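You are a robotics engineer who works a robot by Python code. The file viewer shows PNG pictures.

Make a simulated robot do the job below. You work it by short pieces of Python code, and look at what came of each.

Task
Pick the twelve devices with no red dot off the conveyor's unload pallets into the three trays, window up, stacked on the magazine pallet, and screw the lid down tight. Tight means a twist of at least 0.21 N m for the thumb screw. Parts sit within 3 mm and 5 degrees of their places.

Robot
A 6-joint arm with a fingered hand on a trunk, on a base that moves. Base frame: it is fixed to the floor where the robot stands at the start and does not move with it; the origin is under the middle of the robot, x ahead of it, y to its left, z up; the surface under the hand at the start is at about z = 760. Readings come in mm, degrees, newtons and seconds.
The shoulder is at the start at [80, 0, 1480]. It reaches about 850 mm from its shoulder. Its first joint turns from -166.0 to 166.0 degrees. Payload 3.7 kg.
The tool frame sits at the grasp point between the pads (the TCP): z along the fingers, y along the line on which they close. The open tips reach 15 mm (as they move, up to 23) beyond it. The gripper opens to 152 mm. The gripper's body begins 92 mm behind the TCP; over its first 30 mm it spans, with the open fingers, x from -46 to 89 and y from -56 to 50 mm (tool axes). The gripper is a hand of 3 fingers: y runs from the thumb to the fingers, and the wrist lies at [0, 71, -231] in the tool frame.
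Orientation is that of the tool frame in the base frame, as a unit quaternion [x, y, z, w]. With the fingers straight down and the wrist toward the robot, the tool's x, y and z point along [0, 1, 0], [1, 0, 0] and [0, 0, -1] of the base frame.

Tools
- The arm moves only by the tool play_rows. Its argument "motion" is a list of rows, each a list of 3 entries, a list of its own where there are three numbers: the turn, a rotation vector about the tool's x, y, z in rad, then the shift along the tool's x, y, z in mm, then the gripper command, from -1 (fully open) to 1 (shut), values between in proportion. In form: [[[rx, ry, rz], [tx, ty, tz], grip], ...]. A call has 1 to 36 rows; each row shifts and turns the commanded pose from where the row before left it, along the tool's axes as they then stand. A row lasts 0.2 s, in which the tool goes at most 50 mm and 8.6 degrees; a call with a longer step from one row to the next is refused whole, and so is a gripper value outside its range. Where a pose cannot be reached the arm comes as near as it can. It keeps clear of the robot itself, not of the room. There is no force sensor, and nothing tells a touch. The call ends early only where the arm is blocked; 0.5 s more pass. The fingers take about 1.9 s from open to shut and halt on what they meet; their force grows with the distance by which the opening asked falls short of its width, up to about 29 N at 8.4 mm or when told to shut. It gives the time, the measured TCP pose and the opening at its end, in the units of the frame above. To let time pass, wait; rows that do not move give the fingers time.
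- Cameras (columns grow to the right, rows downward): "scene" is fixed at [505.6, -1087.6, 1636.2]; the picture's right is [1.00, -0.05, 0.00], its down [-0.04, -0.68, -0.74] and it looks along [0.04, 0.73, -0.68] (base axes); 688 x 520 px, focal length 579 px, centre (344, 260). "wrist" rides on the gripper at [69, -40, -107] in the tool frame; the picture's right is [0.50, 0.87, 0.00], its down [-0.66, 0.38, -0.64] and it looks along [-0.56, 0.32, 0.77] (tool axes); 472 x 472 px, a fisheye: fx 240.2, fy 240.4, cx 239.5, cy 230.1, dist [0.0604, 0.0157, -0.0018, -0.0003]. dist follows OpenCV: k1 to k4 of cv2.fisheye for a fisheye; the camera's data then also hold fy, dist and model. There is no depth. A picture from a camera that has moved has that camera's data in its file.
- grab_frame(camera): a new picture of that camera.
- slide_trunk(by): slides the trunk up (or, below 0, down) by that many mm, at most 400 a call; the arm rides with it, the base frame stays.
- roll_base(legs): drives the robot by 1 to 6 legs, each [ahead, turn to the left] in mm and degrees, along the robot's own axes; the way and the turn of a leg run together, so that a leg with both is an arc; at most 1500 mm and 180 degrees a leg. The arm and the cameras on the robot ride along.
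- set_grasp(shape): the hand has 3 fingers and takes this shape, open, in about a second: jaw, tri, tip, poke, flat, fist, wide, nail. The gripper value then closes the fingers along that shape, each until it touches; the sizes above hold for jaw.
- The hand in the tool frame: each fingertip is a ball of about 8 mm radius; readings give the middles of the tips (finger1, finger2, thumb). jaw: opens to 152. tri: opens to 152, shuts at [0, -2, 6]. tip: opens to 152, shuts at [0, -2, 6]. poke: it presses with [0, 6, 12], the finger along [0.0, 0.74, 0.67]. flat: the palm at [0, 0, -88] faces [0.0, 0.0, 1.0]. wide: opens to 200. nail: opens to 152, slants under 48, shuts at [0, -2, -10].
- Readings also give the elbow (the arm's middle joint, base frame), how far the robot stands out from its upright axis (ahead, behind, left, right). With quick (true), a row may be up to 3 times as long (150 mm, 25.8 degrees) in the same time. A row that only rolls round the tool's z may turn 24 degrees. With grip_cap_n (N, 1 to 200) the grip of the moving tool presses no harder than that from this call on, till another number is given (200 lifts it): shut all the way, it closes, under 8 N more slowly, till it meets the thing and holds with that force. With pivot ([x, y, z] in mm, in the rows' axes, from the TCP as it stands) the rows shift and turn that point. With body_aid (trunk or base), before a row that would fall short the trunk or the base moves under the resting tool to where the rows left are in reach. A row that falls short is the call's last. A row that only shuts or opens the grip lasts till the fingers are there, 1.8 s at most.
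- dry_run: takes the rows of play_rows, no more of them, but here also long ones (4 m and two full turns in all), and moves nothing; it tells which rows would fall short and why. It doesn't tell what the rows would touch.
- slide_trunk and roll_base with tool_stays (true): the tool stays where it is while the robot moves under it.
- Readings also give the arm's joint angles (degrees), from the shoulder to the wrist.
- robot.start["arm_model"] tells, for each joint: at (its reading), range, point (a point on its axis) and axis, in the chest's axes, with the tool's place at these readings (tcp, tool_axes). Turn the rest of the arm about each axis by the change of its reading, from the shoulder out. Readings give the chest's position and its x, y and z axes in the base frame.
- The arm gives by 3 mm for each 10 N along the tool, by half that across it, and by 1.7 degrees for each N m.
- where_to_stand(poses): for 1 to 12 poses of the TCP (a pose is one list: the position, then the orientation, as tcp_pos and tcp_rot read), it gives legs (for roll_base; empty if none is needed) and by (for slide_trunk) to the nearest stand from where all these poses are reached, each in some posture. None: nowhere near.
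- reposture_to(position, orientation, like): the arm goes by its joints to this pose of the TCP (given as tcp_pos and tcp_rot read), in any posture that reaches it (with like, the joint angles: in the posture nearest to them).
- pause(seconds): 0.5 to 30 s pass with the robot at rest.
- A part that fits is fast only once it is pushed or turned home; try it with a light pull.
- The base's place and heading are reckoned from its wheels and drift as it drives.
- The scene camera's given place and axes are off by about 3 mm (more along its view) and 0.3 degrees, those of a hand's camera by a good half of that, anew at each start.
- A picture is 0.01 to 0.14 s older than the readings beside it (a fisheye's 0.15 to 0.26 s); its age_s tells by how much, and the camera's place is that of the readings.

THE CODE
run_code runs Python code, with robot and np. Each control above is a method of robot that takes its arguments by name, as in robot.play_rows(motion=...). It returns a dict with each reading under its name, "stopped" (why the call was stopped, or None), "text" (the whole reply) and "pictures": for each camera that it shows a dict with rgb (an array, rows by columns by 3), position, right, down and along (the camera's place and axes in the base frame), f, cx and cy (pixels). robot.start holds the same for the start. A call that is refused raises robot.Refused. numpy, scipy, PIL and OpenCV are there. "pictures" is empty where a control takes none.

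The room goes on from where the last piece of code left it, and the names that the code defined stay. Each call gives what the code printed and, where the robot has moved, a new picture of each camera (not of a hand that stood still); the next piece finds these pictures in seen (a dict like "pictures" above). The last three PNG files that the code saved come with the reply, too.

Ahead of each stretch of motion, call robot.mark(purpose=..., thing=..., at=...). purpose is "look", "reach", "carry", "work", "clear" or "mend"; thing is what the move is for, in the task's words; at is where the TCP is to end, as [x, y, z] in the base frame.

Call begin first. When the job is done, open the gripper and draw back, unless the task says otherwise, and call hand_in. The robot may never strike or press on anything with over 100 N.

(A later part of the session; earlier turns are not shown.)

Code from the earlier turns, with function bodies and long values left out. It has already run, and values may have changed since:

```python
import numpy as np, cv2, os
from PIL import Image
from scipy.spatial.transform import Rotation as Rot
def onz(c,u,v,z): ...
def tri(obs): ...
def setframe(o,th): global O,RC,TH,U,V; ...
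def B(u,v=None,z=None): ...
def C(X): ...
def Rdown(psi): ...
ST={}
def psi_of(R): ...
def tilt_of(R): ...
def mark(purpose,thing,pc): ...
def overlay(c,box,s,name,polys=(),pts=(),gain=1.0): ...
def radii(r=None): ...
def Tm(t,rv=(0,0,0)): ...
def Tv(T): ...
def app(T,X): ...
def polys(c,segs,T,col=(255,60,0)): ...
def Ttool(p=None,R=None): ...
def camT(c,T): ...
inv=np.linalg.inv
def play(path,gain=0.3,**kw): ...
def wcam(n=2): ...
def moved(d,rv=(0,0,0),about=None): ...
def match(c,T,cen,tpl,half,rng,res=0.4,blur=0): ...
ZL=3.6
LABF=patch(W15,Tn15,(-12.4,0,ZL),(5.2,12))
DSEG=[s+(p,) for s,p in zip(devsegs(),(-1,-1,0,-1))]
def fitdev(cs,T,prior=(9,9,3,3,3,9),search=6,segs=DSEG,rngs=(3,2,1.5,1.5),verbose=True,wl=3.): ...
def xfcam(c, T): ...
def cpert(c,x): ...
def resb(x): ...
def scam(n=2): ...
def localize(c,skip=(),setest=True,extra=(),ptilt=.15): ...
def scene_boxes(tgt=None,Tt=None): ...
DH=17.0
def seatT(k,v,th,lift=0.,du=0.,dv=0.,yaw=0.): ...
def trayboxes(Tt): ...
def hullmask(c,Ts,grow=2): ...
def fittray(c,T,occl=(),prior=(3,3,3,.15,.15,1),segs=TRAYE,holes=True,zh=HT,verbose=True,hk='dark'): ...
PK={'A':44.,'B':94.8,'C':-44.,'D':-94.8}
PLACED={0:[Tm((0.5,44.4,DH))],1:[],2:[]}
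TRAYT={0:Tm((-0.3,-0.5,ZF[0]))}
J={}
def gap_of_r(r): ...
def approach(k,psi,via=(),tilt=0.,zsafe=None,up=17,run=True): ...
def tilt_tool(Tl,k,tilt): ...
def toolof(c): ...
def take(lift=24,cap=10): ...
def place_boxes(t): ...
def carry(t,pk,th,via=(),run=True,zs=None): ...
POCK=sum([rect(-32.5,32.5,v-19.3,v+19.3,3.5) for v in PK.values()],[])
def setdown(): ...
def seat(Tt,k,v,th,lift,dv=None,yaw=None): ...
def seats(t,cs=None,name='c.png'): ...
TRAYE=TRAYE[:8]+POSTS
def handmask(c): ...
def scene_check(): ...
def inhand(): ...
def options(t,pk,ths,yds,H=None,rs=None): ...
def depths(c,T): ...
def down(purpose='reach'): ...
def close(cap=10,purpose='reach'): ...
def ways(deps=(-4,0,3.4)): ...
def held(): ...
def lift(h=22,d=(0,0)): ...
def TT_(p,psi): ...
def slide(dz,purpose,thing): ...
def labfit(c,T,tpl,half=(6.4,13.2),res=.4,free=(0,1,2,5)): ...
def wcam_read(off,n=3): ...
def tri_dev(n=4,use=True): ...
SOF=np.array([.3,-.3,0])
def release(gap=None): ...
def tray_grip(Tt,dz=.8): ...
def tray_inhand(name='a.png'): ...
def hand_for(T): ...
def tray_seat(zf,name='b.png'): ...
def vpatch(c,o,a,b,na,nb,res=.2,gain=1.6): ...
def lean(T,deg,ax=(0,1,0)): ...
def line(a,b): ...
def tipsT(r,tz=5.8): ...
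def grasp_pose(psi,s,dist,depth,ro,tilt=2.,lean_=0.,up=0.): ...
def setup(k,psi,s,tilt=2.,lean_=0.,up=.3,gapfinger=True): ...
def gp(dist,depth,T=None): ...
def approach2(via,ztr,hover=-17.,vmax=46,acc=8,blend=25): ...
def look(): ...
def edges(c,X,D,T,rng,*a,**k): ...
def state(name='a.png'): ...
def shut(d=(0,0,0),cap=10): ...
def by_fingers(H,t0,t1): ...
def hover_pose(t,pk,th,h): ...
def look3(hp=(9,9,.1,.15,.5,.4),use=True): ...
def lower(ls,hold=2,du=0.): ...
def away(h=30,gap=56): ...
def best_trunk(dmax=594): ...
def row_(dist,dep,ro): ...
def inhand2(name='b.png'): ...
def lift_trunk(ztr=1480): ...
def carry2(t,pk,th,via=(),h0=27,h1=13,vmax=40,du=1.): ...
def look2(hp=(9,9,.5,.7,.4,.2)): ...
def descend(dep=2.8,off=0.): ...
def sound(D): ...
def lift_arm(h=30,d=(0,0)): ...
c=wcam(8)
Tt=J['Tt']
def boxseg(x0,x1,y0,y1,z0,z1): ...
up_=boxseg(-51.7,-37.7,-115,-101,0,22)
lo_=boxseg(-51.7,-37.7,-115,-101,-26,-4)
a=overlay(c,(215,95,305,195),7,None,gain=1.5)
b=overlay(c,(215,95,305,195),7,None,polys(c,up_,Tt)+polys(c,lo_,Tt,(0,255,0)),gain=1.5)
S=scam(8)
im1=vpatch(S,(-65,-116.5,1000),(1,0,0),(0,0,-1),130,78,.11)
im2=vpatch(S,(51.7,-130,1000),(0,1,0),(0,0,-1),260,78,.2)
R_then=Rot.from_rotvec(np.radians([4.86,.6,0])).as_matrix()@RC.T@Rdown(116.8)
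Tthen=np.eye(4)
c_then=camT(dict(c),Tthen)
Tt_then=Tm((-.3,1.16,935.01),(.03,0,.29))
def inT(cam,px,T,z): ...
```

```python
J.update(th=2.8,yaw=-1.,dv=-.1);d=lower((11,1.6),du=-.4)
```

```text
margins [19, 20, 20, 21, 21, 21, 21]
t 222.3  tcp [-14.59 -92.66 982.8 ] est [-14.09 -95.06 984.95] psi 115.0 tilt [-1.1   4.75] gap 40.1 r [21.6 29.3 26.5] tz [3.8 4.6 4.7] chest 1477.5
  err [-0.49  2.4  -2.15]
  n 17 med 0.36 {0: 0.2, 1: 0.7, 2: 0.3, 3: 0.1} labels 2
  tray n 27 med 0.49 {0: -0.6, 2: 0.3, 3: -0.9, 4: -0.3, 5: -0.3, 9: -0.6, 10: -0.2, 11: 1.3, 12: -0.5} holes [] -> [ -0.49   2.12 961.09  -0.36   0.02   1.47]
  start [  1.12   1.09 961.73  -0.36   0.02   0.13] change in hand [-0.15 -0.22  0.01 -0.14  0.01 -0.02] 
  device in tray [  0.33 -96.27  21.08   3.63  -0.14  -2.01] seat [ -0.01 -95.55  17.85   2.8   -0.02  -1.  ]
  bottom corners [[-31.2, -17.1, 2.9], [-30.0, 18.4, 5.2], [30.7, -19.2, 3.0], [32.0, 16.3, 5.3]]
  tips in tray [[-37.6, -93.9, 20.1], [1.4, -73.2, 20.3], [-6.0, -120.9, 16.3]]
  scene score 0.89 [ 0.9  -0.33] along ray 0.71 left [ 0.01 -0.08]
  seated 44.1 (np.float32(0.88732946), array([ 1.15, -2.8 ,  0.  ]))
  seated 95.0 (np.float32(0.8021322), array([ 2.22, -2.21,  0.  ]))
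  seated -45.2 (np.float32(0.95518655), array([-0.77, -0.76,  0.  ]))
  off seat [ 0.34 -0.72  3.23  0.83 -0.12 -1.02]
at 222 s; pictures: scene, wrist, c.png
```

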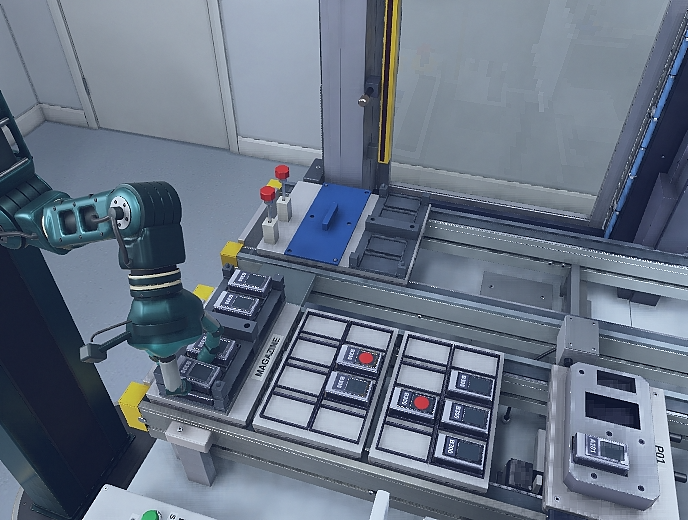

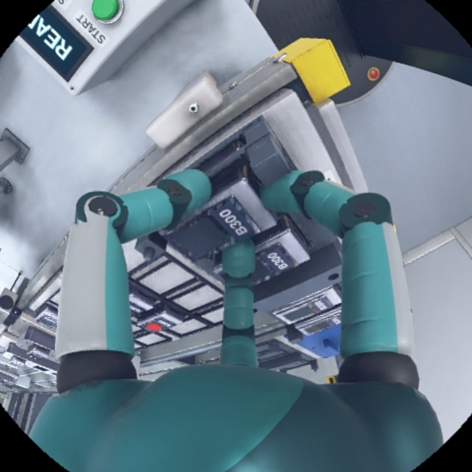

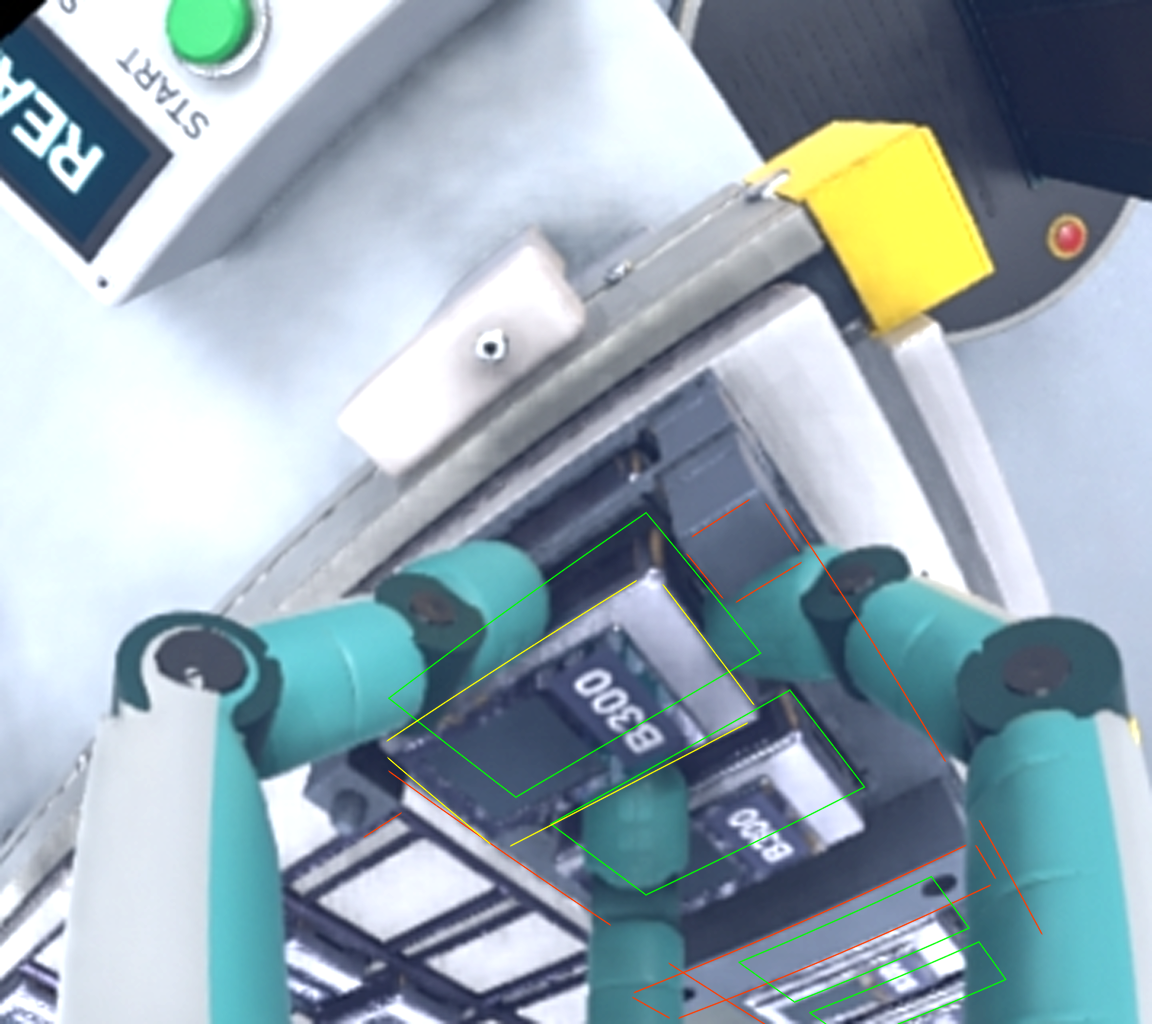

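```python
import inspect
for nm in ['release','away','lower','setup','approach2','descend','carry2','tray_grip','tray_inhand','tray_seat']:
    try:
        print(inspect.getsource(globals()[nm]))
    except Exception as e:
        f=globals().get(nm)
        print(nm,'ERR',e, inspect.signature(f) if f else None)
print({k:(v if np.ndim(v)<2 else 'M') for k,v in J.items()})
print(ST.keys())
```

```text
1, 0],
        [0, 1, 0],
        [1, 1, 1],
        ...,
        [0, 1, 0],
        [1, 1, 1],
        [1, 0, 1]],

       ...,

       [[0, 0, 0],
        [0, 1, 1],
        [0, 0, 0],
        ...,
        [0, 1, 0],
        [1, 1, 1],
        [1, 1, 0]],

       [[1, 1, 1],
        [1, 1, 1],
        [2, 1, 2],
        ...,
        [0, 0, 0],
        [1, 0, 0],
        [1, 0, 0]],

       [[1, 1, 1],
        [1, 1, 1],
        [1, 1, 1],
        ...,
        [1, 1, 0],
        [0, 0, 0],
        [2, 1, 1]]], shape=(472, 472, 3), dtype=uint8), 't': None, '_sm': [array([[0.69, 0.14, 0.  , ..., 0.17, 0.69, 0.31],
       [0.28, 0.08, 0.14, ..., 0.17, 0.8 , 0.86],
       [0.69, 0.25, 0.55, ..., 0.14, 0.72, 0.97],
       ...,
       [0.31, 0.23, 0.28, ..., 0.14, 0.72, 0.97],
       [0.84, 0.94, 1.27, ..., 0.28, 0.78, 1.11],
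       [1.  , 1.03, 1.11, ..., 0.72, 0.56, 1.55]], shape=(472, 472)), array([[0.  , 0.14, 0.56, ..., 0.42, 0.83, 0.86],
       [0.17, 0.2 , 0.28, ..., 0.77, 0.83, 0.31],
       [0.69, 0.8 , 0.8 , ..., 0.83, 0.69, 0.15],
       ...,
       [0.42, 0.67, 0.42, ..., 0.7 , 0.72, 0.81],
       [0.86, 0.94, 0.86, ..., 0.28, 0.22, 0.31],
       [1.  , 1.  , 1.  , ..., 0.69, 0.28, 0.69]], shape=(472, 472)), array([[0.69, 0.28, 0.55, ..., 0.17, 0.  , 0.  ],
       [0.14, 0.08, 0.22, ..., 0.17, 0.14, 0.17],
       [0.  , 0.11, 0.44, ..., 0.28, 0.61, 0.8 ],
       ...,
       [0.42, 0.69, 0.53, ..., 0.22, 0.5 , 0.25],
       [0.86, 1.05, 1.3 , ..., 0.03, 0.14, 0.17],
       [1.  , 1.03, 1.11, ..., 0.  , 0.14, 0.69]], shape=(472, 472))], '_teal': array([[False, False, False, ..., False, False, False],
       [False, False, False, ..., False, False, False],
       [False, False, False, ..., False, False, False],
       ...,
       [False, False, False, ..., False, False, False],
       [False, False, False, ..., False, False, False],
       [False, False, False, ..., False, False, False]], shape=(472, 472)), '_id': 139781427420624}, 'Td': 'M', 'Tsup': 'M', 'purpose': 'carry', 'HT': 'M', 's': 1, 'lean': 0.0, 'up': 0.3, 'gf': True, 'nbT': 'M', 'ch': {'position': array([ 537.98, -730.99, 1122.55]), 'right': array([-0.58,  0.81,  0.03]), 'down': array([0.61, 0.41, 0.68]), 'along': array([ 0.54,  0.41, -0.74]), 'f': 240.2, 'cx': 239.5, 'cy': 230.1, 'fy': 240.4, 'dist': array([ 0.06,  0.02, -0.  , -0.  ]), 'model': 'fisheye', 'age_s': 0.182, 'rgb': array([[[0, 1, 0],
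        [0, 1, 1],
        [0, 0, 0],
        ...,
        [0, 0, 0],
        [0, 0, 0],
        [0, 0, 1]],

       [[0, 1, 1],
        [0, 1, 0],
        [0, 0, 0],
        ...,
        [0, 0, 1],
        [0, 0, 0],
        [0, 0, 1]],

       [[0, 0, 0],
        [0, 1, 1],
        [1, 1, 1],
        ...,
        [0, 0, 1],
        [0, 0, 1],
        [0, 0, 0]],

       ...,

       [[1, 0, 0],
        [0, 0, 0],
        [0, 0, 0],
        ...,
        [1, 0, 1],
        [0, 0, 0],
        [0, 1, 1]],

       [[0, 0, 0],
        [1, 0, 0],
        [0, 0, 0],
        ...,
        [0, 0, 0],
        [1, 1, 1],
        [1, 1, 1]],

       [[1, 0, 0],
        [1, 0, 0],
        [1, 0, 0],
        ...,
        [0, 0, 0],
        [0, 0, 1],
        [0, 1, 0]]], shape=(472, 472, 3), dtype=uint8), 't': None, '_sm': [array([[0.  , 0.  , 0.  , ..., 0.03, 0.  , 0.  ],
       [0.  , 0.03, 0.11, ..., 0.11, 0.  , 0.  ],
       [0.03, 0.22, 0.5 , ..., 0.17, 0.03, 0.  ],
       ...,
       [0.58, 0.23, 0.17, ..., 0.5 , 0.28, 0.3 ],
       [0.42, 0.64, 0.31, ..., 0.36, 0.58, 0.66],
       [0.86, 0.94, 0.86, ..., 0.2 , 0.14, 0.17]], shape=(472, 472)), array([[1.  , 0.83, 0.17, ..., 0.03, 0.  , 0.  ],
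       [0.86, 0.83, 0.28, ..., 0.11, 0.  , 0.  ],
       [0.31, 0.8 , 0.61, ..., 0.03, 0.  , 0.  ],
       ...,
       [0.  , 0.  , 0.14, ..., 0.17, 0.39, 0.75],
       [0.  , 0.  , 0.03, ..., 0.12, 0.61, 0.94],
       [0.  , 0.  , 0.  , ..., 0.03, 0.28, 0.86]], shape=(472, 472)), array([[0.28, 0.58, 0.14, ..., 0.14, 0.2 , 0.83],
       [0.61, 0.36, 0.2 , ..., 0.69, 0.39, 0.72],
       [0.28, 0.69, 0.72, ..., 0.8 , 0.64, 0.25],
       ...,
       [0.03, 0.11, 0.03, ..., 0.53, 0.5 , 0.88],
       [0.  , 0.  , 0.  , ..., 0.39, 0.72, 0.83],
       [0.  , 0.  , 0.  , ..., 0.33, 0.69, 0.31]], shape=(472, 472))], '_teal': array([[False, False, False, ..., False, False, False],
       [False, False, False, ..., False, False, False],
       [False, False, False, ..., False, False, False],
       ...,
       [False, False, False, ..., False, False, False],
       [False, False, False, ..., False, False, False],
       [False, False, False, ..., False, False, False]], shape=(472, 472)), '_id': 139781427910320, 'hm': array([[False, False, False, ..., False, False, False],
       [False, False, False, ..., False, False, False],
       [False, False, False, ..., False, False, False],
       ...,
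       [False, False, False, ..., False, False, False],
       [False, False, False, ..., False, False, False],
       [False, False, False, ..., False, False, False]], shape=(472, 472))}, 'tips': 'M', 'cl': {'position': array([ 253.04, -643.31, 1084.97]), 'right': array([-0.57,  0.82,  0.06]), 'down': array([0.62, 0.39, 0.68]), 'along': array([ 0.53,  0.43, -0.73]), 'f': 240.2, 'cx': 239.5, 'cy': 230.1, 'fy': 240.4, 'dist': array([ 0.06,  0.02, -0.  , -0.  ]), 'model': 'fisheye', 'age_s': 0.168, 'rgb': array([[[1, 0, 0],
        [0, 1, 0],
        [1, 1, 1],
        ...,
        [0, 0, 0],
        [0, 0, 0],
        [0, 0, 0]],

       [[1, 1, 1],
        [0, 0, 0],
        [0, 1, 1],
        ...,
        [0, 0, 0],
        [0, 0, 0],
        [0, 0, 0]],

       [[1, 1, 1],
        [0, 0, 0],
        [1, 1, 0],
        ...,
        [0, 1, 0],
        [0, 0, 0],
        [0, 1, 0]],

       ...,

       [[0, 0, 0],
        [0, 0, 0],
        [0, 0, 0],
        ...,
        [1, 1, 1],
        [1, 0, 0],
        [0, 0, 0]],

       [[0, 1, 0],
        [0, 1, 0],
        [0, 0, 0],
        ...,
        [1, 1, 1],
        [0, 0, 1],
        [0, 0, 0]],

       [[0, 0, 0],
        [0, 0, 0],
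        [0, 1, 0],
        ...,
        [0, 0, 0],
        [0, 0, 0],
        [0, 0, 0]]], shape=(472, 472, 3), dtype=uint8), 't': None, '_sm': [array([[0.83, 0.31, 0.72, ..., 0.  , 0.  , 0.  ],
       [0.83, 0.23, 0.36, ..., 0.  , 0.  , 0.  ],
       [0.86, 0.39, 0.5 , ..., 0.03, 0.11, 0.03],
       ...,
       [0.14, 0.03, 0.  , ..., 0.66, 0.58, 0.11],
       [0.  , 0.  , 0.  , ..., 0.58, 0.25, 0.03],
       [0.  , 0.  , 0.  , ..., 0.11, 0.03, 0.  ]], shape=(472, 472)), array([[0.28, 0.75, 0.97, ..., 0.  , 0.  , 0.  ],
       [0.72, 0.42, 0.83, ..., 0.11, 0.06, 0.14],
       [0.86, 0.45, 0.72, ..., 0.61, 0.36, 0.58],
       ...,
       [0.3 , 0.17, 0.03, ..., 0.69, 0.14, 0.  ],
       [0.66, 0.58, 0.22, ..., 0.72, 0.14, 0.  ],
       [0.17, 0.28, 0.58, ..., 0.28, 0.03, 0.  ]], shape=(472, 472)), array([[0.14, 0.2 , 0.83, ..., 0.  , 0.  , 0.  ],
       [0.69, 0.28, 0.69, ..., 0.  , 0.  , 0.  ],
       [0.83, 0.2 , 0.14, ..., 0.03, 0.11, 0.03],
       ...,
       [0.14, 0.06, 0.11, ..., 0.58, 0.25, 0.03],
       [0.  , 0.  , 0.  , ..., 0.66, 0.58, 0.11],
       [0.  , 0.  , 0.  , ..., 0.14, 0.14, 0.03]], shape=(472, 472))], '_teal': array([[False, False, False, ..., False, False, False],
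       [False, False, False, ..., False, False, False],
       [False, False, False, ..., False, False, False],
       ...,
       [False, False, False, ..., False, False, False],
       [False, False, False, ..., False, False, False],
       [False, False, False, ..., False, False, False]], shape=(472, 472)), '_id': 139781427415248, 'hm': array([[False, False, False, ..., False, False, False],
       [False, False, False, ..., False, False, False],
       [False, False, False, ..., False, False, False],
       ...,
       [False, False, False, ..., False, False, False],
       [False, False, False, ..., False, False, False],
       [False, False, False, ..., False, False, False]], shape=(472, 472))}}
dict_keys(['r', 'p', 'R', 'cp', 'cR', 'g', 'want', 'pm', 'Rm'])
at 222 s; pictures: none, as the robot has not moved
```

```python
import types
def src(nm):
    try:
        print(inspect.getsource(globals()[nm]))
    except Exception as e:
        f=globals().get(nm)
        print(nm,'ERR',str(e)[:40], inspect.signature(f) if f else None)
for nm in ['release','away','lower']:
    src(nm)
print([ (k) for k in J.keys()])
fs=[(k,str(inspect.signature(v))) for k,v in globals().items() if isinstance(v,types.FunctionType) and v.__module__ in (None,'__main__',src.__module__)]
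print(len(fs))
for k,s in fs: print(k,s[:150])
```

```text
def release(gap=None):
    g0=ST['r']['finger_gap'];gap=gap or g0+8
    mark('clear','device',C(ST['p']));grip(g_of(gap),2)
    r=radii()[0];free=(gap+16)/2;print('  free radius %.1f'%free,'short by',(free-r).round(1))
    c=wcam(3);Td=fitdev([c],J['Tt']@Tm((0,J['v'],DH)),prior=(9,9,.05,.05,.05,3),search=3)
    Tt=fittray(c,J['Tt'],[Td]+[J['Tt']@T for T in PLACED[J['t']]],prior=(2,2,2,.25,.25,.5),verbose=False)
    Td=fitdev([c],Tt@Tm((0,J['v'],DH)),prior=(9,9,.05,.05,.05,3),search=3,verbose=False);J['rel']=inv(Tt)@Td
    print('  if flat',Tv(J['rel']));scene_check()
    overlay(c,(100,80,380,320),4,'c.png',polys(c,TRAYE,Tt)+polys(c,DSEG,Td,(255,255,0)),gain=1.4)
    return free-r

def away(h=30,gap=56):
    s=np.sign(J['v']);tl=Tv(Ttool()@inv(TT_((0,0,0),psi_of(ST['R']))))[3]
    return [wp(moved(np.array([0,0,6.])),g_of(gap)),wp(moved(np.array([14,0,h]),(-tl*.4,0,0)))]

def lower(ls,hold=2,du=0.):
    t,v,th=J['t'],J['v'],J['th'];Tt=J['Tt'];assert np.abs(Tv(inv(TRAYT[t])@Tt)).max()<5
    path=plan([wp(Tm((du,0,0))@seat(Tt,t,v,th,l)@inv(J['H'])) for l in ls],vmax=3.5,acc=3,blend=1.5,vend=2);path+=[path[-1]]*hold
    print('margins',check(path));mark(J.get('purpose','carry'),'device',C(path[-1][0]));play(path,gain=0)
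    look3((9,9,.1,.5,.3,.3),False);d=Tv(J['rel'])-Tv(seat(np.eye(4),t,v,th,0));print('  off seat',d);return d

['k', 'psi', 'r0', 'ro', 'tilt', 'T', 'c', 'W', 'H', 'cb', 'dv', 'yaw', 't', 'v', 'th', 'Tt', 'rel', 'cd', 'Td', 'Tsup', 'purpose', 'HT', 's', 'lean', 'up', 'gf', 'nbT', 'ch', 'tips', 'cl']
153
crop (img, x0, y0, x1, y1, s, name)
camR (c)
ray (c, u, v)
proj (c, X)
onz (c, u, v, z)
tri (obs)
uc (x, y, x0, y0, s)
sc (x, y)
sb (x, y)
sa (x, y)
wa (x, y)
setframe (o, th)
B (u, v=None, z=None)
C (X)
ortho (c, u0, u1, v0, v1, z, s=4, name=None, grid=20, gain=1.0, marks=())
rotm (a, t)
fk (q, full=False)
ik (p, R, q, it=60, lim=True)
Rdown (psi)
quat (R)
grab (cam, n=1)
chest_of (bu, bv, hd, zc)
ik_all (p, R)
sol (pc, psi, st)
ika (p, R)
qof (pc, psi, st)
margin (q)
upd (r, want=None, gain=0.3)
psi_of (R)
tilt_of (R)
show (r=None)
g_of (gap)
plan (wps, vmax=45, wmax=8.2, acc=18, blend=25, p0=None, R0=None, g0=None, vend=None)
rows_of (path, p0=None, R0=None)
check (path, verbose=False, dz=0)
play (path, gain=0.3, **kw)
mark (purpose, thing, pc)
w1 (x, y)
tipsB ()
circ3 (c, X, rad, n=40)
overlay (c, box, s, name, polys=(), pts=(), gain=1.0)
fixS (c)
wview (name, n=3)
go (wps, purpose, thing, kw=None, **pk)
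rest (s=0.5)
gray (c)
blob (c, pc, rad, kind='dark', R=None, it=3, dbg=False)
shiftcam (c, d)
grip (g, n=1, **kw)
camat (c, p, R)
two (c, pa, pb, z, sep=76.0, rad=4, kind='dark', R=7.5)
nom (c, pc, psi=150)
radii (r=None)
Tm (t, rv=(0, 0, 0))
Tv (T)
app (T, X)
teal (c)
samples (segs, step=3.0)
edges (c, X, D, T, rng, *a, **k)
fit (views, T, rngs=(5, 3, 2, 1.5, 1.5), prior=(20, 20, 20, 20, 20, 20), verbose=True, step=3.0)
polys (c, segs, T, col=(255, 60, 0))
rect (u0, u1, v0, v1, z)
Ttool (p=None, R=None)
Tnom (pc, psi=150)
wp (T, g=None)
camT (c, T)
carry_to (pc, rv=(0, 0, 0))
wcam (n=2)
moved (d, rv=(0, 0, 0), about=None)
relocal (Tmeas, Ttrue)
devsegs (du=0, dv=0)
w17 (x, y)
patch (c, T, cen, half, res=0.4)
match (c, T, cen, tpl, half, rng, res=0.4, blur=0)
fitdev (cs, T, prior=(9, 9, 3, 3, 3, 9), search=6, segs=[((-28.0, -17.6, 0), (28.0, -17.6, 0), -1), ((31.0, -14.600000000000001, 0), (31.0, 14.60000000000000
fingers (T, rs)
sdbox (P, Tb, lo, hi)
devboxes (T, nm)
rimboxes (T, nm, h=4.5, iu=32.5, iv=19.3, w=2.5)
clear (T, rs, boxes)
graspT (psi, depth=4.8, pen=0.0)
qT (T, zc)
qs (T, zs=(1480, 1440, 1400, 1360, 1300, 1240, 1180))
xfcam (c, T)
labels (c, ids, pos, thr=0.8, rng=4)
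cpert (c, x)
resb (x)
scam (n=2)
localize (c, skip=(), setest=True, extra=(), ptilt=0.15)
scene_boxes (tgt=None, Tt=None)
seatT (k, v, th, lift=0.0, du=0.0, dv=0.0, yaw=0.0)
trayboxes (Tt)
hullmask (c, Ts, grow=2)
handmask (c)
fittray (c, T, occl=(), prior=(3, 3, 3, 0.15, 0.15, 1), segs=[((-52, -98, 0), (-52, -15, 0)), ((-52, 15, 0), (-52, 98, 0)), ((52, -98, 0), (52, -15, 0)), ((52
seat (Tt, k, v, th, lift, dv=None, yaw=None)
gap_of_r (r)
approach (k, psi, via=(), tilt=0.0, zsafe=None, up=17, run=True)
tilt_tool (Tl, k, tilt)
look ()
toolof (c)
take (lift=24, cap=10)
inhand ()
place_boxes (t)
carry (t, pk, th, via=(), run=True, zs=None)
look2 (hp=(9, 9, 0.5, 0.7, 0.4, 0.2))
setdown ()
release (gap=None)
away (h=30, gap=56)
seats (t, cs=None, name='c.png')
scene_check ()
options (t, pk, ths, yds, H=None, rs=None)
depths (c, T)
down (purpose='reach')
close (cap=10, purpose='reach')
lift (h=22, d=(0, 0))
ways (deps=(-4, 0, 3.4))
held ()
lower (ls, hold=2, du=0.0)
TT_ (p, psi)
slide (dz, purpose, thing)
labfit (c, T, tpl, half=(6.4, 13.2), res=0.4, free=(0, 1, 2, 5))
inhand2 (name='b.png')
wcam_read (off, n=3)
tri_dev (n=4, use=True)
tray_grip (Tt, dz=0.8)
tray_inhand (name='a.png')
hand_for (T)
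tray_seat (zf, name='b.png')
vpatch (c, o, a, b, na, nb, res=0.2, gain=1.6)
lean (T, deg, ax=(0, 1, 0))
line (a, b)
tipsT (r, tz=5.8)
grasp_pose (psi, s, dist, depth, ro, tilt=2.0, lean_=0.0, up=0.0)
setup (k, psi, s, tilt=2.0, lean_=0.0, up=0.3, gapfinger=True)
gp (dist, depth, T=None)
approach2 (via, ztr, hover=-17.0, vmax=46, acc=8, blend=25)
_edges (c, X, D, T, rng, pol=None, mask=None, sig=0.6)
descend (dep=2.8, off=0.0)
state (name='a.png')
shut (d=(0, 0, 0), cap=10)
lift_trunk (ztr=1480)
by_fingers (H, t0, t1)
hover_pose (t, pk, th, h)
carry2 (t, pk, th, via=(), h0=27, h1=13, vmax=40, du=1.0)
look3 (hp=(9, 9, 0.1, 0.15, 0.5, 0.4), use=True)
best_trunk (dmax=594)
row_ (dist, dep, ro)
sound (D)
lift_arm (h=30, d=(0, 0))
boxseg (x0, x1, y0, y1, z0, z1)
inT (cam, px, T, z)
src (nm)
at 222 s; pictures: none, as the robot has not moved
```

```python
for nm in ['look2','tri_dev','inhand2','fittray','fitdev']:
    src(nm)
c=wcam(5)
Td=Ttool()@J['H']
Tt=fittray(c,Tm(J['Tt'][:3,3],(0,0,.3)),[Td]+[J['Tt']@T for T in PLACED[1]],prior=(2,2,1,.1,.1,.3))
print(Tv(Tt),Tv(inv(Tt)@Td))
overlay(c,(100,80,380,320),4,'c.png',polys(c,TRAYE,Tt)+polys(c,POCK,Tt,(0,255,0))+polys(c,DSEG,Td,(255,255,0)),gain=1.4)
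overlay(c,(100,80,380,320),4,'b.png',gain=1.6)
S=scam(5);overlay(S,(140,245,310,430),6.5,'a.png',gain=1.5)
```

```text
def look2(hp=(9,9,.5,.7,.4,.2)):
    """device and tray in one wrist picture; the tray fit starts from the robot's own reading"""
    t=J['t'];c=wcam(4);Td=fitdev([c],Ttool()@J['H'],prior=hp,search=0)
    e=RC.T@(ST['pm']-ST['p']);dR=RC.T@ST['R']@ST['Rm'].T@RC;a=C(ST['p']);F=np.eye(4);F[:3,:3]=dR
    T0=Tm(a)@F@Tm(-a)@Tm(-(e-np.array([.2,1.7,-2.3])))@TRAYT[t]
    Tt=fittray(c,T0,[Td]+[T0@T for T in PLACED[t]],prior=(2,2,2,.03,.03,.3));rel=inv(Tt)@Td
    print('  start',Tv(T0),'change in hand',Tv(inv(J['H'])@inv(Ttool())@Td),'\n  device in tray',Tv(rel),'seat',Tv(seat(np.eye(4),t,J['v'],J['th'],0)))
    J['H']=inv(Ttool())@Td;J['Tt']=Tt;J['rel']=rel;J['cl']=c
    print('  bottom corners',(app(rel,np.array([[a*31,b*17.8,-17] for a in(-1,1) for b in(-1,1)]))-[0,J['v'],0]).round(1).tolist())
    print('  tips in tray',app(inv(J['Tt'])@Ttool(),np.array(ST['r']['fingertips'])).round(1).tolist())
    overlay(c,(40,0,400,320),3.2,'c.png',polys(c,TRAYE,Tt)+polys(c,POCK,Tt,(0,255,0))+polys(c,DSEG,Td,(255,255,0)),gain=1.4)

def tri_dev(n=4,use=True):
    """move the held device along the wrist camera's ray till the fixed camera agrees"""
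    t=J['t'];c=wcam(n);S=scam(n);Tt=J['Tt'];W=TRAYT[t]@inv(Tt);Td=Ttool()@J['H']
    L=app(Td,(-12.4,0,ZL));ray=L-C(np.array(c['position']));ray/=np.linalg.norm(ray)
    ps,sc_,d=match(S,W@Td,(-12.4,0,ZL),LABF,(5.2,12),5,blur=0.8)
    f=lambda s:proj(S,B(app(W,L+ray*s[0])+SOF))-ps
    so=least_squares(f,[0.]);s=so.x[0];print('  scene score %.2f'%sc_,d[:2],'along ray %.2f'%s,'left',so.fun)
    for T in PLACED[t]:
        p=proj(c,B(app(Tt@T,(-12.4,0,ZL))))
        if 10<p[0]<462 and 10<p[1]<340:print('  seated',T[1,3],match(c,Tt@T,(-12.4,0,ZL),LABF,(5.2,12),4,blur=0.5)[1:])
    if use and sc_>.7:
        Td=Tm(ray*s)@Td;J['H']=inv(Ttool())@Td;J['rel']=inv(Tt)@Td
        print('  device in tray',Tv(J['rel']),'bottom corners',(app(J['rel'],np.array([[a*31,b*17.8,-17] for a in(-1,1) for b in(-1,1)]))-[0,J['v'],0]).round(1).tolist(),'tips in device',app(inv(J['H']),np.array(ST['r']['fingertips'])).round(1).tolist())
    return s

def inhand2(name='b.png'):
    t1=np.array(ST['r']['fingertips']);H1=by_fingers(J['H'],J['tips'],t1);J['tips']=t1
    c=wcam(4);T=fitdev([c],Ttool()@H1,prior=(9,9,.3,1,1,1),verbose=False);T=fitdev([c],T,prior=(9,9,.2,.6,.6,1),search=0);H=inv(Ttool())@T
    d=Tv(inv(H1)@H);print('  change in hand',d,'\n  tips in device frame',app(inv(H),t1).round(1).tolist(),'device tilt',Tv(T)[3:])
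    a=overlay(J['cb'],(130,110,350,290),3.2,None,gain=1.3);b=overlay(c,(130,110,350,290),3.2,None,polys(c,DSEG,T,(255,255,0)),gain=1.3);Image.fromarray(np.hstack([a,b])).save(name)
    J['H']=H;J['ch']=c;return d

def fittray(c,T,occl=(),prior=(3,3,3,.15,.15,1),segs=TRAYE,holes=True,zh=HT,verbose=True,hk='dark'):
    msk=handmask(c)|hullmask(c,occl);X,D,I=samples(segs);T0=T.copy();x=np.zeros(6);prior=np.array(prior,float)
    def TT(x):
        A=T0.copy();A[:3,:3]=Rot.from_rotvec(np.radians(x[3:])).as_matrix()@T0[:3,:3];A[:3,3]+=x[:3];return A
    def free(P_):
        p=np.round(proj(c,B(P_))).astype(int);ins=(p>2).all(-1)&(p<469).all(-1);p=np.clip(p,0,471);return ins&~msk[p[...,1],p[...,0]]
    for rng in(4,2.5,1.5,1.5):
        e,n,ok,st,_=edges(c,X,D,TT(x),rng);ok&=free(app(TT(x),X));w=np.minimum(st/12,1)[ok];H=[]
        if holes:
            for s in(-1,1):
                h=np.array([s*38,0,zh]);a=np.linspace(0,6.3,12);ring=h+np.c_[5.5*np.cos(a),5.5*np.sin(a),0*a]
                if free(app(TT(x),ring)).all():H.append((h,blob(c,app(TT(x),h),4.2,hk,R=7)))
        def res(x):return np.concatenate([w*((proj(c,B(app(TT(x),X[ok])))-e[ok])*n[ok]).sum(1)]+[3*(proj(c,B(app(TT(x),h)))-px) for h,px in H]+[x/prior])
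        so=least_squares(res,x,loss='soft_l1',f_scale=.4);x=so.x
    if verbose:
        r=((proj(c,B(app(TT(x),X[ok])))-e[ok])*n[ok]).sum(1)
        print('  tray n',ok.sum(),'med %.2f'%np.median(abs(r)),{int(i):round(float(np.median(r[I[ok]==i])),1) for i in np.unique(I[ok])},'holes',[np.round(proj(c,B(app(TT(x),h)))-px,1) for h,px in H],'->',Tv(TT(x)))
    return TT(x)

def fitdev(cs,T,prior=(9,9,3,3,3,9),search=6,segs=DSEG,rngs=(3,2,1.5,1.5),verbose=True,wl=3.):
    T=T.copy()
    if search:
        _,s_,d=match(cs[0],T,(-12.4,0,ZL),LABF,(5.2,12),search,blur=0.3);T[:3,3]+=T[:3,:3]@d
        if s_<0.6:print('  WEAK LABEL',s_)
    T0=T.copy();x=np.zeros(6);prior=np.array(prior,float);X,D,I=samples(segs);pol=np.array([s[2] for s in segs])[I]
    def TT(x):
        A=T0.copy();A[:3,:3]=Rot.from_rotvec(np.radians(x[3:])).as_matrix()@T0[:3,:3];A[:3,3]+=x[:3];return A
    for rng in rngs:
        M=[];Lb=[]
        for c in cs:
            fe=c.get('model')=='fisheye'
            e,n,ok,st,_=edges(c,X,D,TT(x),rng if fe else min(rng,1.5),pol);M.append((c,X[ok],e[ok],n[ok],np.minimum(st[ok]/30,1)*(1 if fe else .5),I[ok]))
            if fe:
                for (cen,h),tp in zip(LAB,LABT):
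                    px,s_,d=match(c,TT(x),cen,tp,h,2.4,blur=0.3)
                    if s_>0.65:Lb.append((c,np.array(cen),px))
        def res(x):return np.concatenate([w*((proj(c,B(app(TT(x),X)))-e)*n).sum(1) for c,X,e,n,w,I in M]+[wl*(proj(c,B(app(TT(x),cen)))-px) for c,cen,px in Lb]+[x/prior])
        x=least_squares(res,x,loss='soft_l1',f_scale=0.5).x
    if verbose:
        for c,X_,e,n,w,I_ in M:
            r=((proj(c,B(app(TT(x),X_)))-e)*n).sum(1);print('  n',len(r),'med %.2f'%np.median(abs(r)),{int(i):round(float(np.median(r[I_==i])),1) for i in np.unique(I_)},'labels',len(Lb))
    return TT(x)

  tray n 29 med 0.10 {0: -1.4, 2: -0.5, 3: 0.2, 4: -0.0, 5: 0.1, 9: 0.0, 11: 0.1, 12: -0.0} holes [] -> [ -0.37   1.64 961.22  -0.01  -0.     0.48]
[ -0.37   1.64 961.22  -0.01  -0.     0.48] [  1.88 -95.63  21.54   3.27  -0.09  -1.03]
at 222 s; pictures: c.png, b.png, a.png
```

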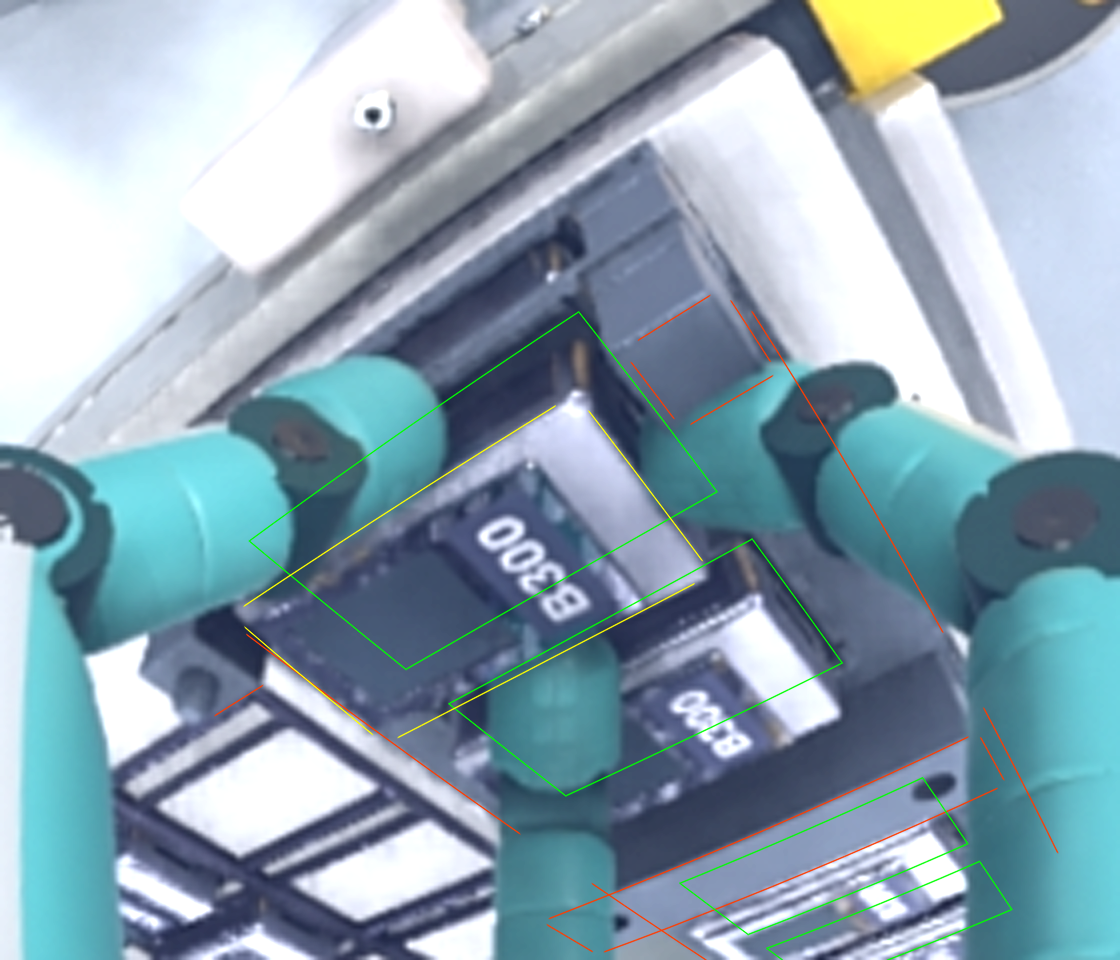

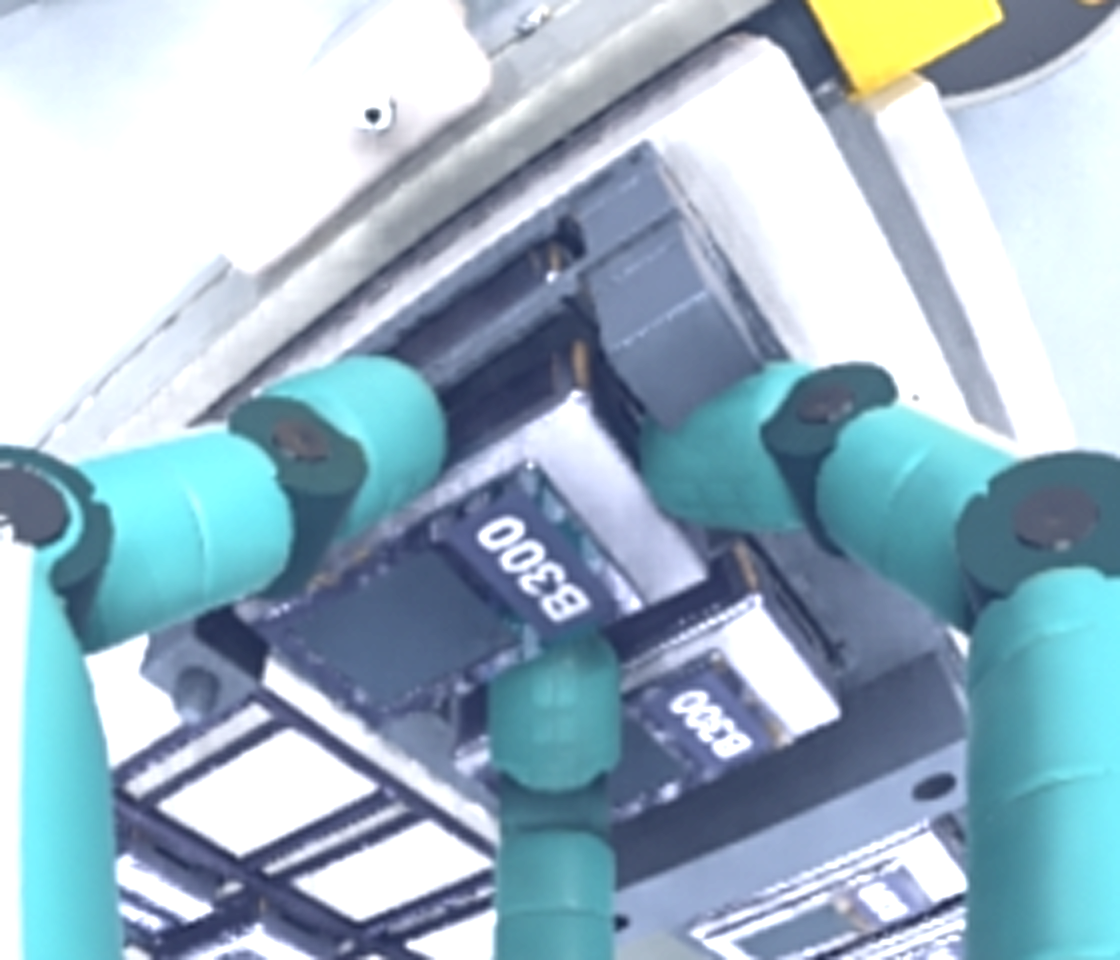

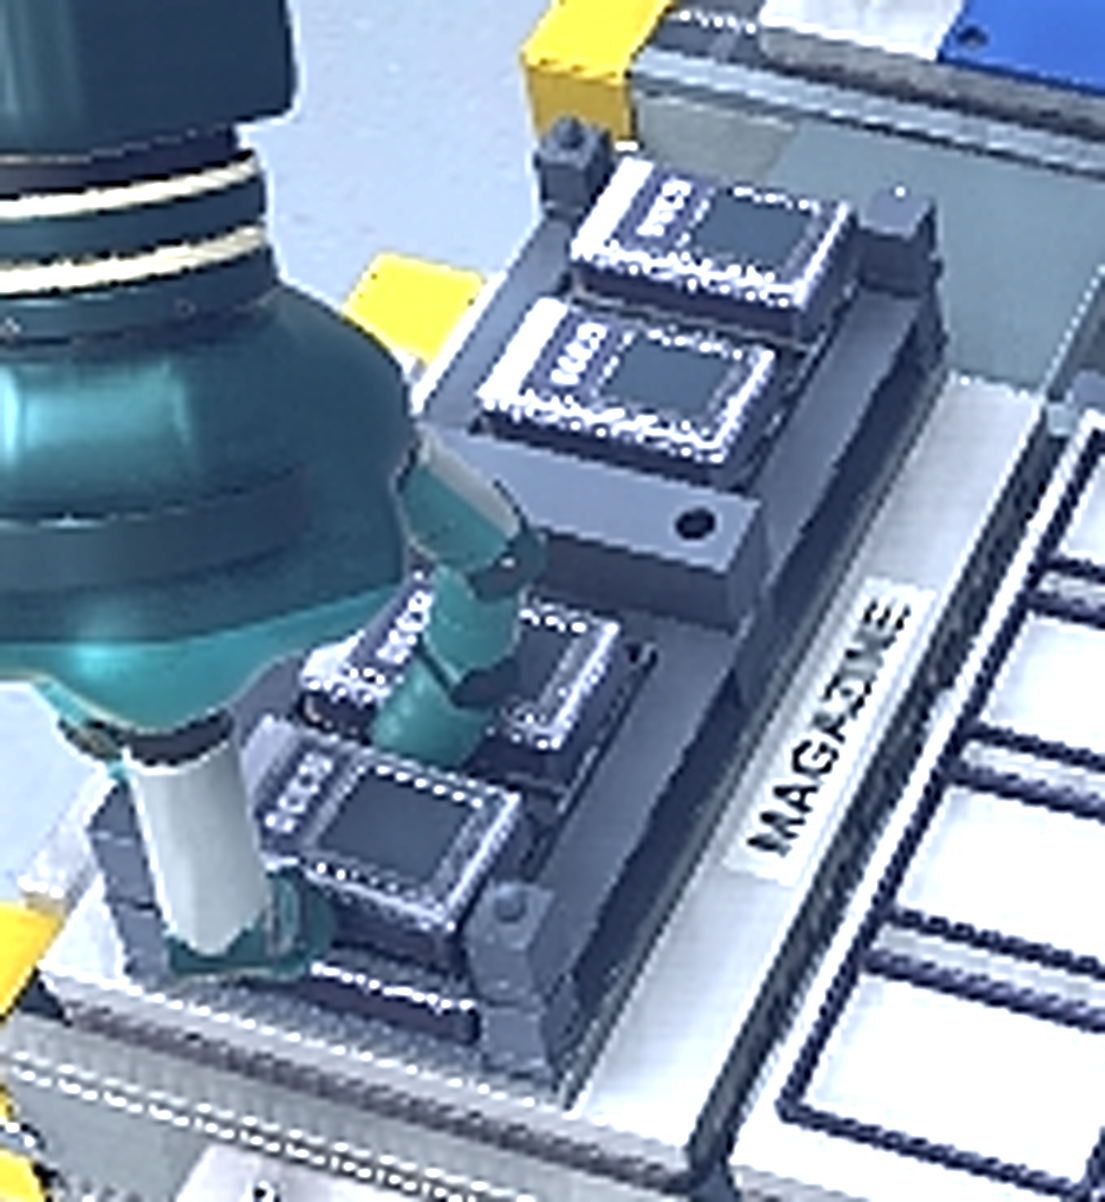

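```python
seats(1,None)
S=scam(6);c=wcam(6)
print('SOF',SOF)
Tt=J['Tt']
for nm,Tw,Tc in (('C',TRAYT[1]@Tm((0,-44,DH)),Tt@Tm((0,-44,DH))),('D',TRAYT[1]@J['rel'],Ttool()@J['H'])):
    ps,s_,d=match(S,Tw,(-12.4,0,ZL),LABF,(5.2,12),5,blur=0.8)
    pw,sw,dw=match(c,Tc,(-12.4,0,ZL),LABF,(5.2,12),5,blur=0.5)
    X,e=tri([(S,*ps),(c,*pw)]);print(nm,'scene',s_,d,'wrist',sw,dw,'tri',C(X)+[12.4,0,-ZL],e)
print([Tv(T) for T in PLACED[1]],DH,ZL,PK)
print(radii(),C(ST['p']),RC.T@(ST['pm']-ST['p']))
```

```text
pocket   44.1 scene score 0.89 off [-0.16 -2.59]
  pocket   95.0 scene score 0.91 off [-0.41 -1.6 ]
  pocket  -45.2 scene score 0.87 off [-0.64 -0.89]
SOF [ 0.3 -0.3  0. ]
C scene 0.8789964 [ 0.36 -2.1   0.  ] wrist 0.9471604 [ 0.23 -1.93  0.  ] tri [  0.8  -43.91 978.65] [0.27 0.27]
D scene 0.8894559 [ 0.9  -0.33  0.  ] wrist 0.9703092 [-0.02 -0.03  0.  ] tri [  1.93 -94.58 983.53] [0.06 0.06]
[array([ 0.7, 44.1, 17. ,  0. ,  0. ,  0. ]), array([-0.1, 95. , 17. ,  0. ,  0. ,  0. ]), array([  1. , -45.2,  17. ,   0. ,   0. ,   0. ])] 17.0 3.6 {'A': 44.0, 'B': 94.8, 'C': -44.0, 'D': -94.8}
(array([21.6, 29.3, 26.5]), array([3.8, 4.6, 4.7])) [-14.09 -95.06 984.95] [-0.49  2.4  -2.15]
at 222 s; pictures: c.png
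```

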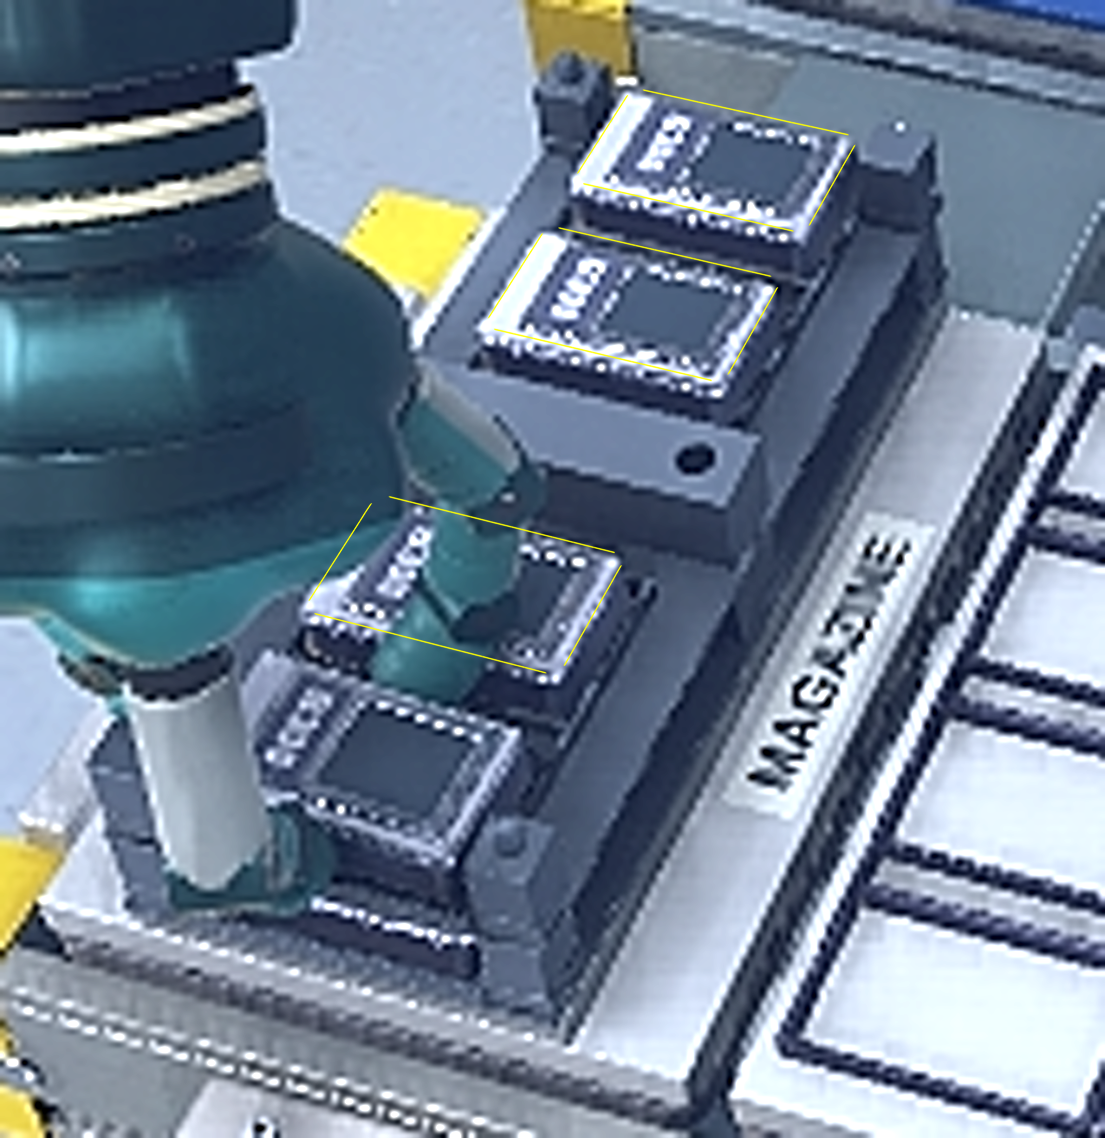

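```python
J['Tt']=Tm((-0.2,1.7,961.3),(0,0,.45))
T1=moved(np.array([-1.3,.3,-.3]));path=[(B(T1[:3,3]),ST['R'],ST['g'])]*3
mark('carry','device',T1[:3,3]);play(path,gain=0)
def both(Tw,Tc,S=None,c=None):
    S=S or scam(5);c=c or wcam(5)
    ps,s_,d=match(S,Tw,(-12.4,0,ZL),LABF,(5.2,12),5,blur=0.8)
    pw,sw,dw=match(c,Tc,(-12.4,0,ZL),LABF,(5.2,12),5,blur=0.5)
    X,e=tri([(S,*ps),(c,*pw)]);X=C(X)+[12.4,0,-ZL];print('  scores %.2f %.2f'%(s_,sw),'tri',X,e);return X
S=scam(5);c=wcam(5)
Td=fitdev([c],Ttool()@J['H'],prior=(9,9,.1,.5,.3,.3),search=0);print('in hand change',Tv(inv(J['H'])@inv(Ttool())@Td),Tv(Td))
a=both(TRAYT[1]@Tm((0,-44,DH)),J['Tt']@Tm((0,-44,DH)),S,c);b=both(TRAYT[1]@J['rel'],Td,S,c);print(b-a)
overlay(c,(100,80,380,320),4,'b.png',gain=1.6)
```

```text
t 223.4  tcp [-16.27 -92.42 983.1 ] est [-15.39 -94.76 984.65] psi 114.9 tilt [-0.94  4.69] gap 40.8 r [21.6 29.3 26.5] tz [3.8 4.6 4.7] chest 1477.5
  err [-0.87  2.34 -1.55]
  n 16 med 0.25 {0: 0.1, 2: 0.1, 3: 0.4} labels 2
in hand change [ 0.27  0.22 -0.02 -0.12  0.   -0.01] [  1.28 -93.45 982.47   3.14  -0.08  -0.55]
  scores 0.85 0.93 tri [  0.57 -43.58 979.52] [0.18 0.18]
  scores 0.90 0.96 tri [  0.67 -94.47 983.57] [0.08 0.08]
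[  0.1  -50.89   4.05]
at 223 s; pictures: scene, wrist, b.png
```

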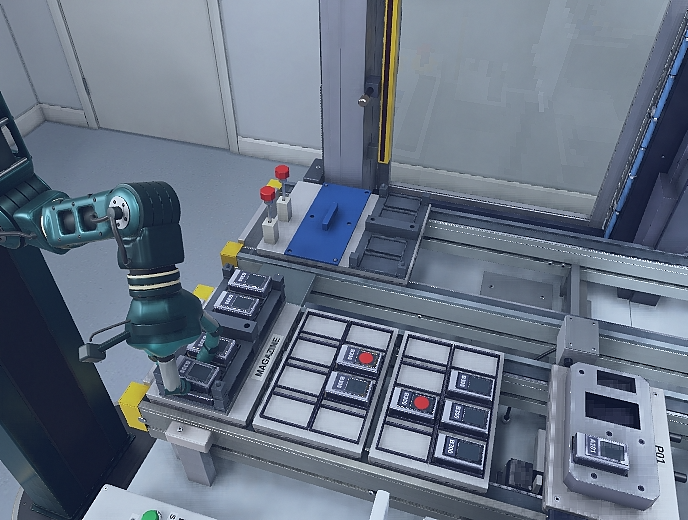

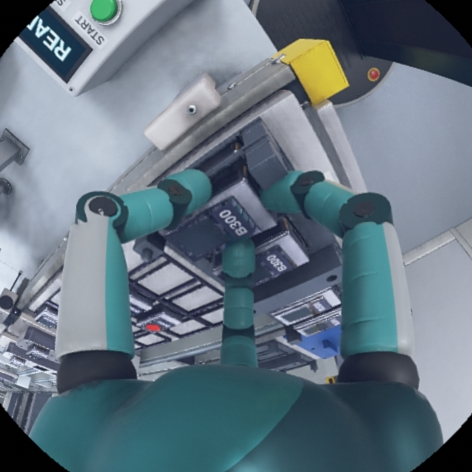

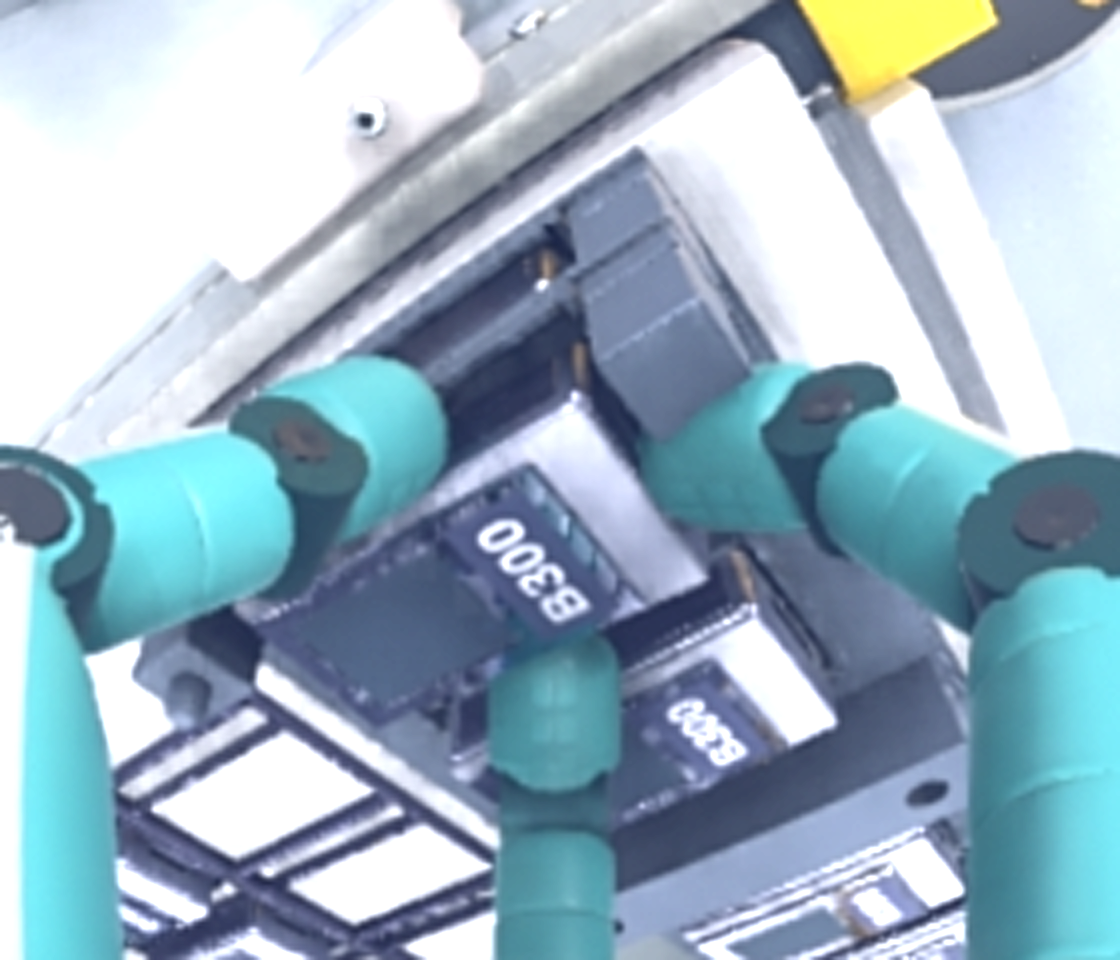

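```python
J['H']=inv(Ttool())@Td
release(49)
S=scam(5);c=wcam(5)
a=both(TRAYT[1]@Tm((0,-44,DH)),J['Tt']@Tm((0,-44,DH)),S,c);b=both(TRAYT[1]@Tm((0,-94.8,DH)),J['Tt']@J['rel'],S,c);print(b-a)
overlay(c,(100,80,380,320),4,'b.png',gain=1.6)
overlay(S,(140,245,310,430),6.5,'a.png',gain=1.5)
```

```text
t 224.9  tcp [-15.89 -93.45 982.1 ] est [-15.39 -94.76 984.65] psi 114.8 tilt [-0.94  4.69] gap 47.2 r [26.  31.8 29.9] tz [4.  5.3 4.9] chest 1477.5
  free radius 32.5 short by [6.5 0.7 2.6]
  n 29 med 0.26 {0: -0.6, 1: -1.4, 2: 0.0, 3: 0.0} labels 2
  if flat [  0.71 -97.44  16.99  -0.01   0.01  -0.8 ]
  scene check 0.90912884 [-1.35  0.03  0.  ]
  scores 0.87 0.94 tri [  0.97 -43.31 980.17] [0.09 0.09]
  scores 0.91 0.96 tri [  0.59 -95.71 980.66] [0.26 0.26]
[ -0.37 -52.39   0.48]
at 225 s; pictures: scene, wrist, c.png, b.png, a.png
```

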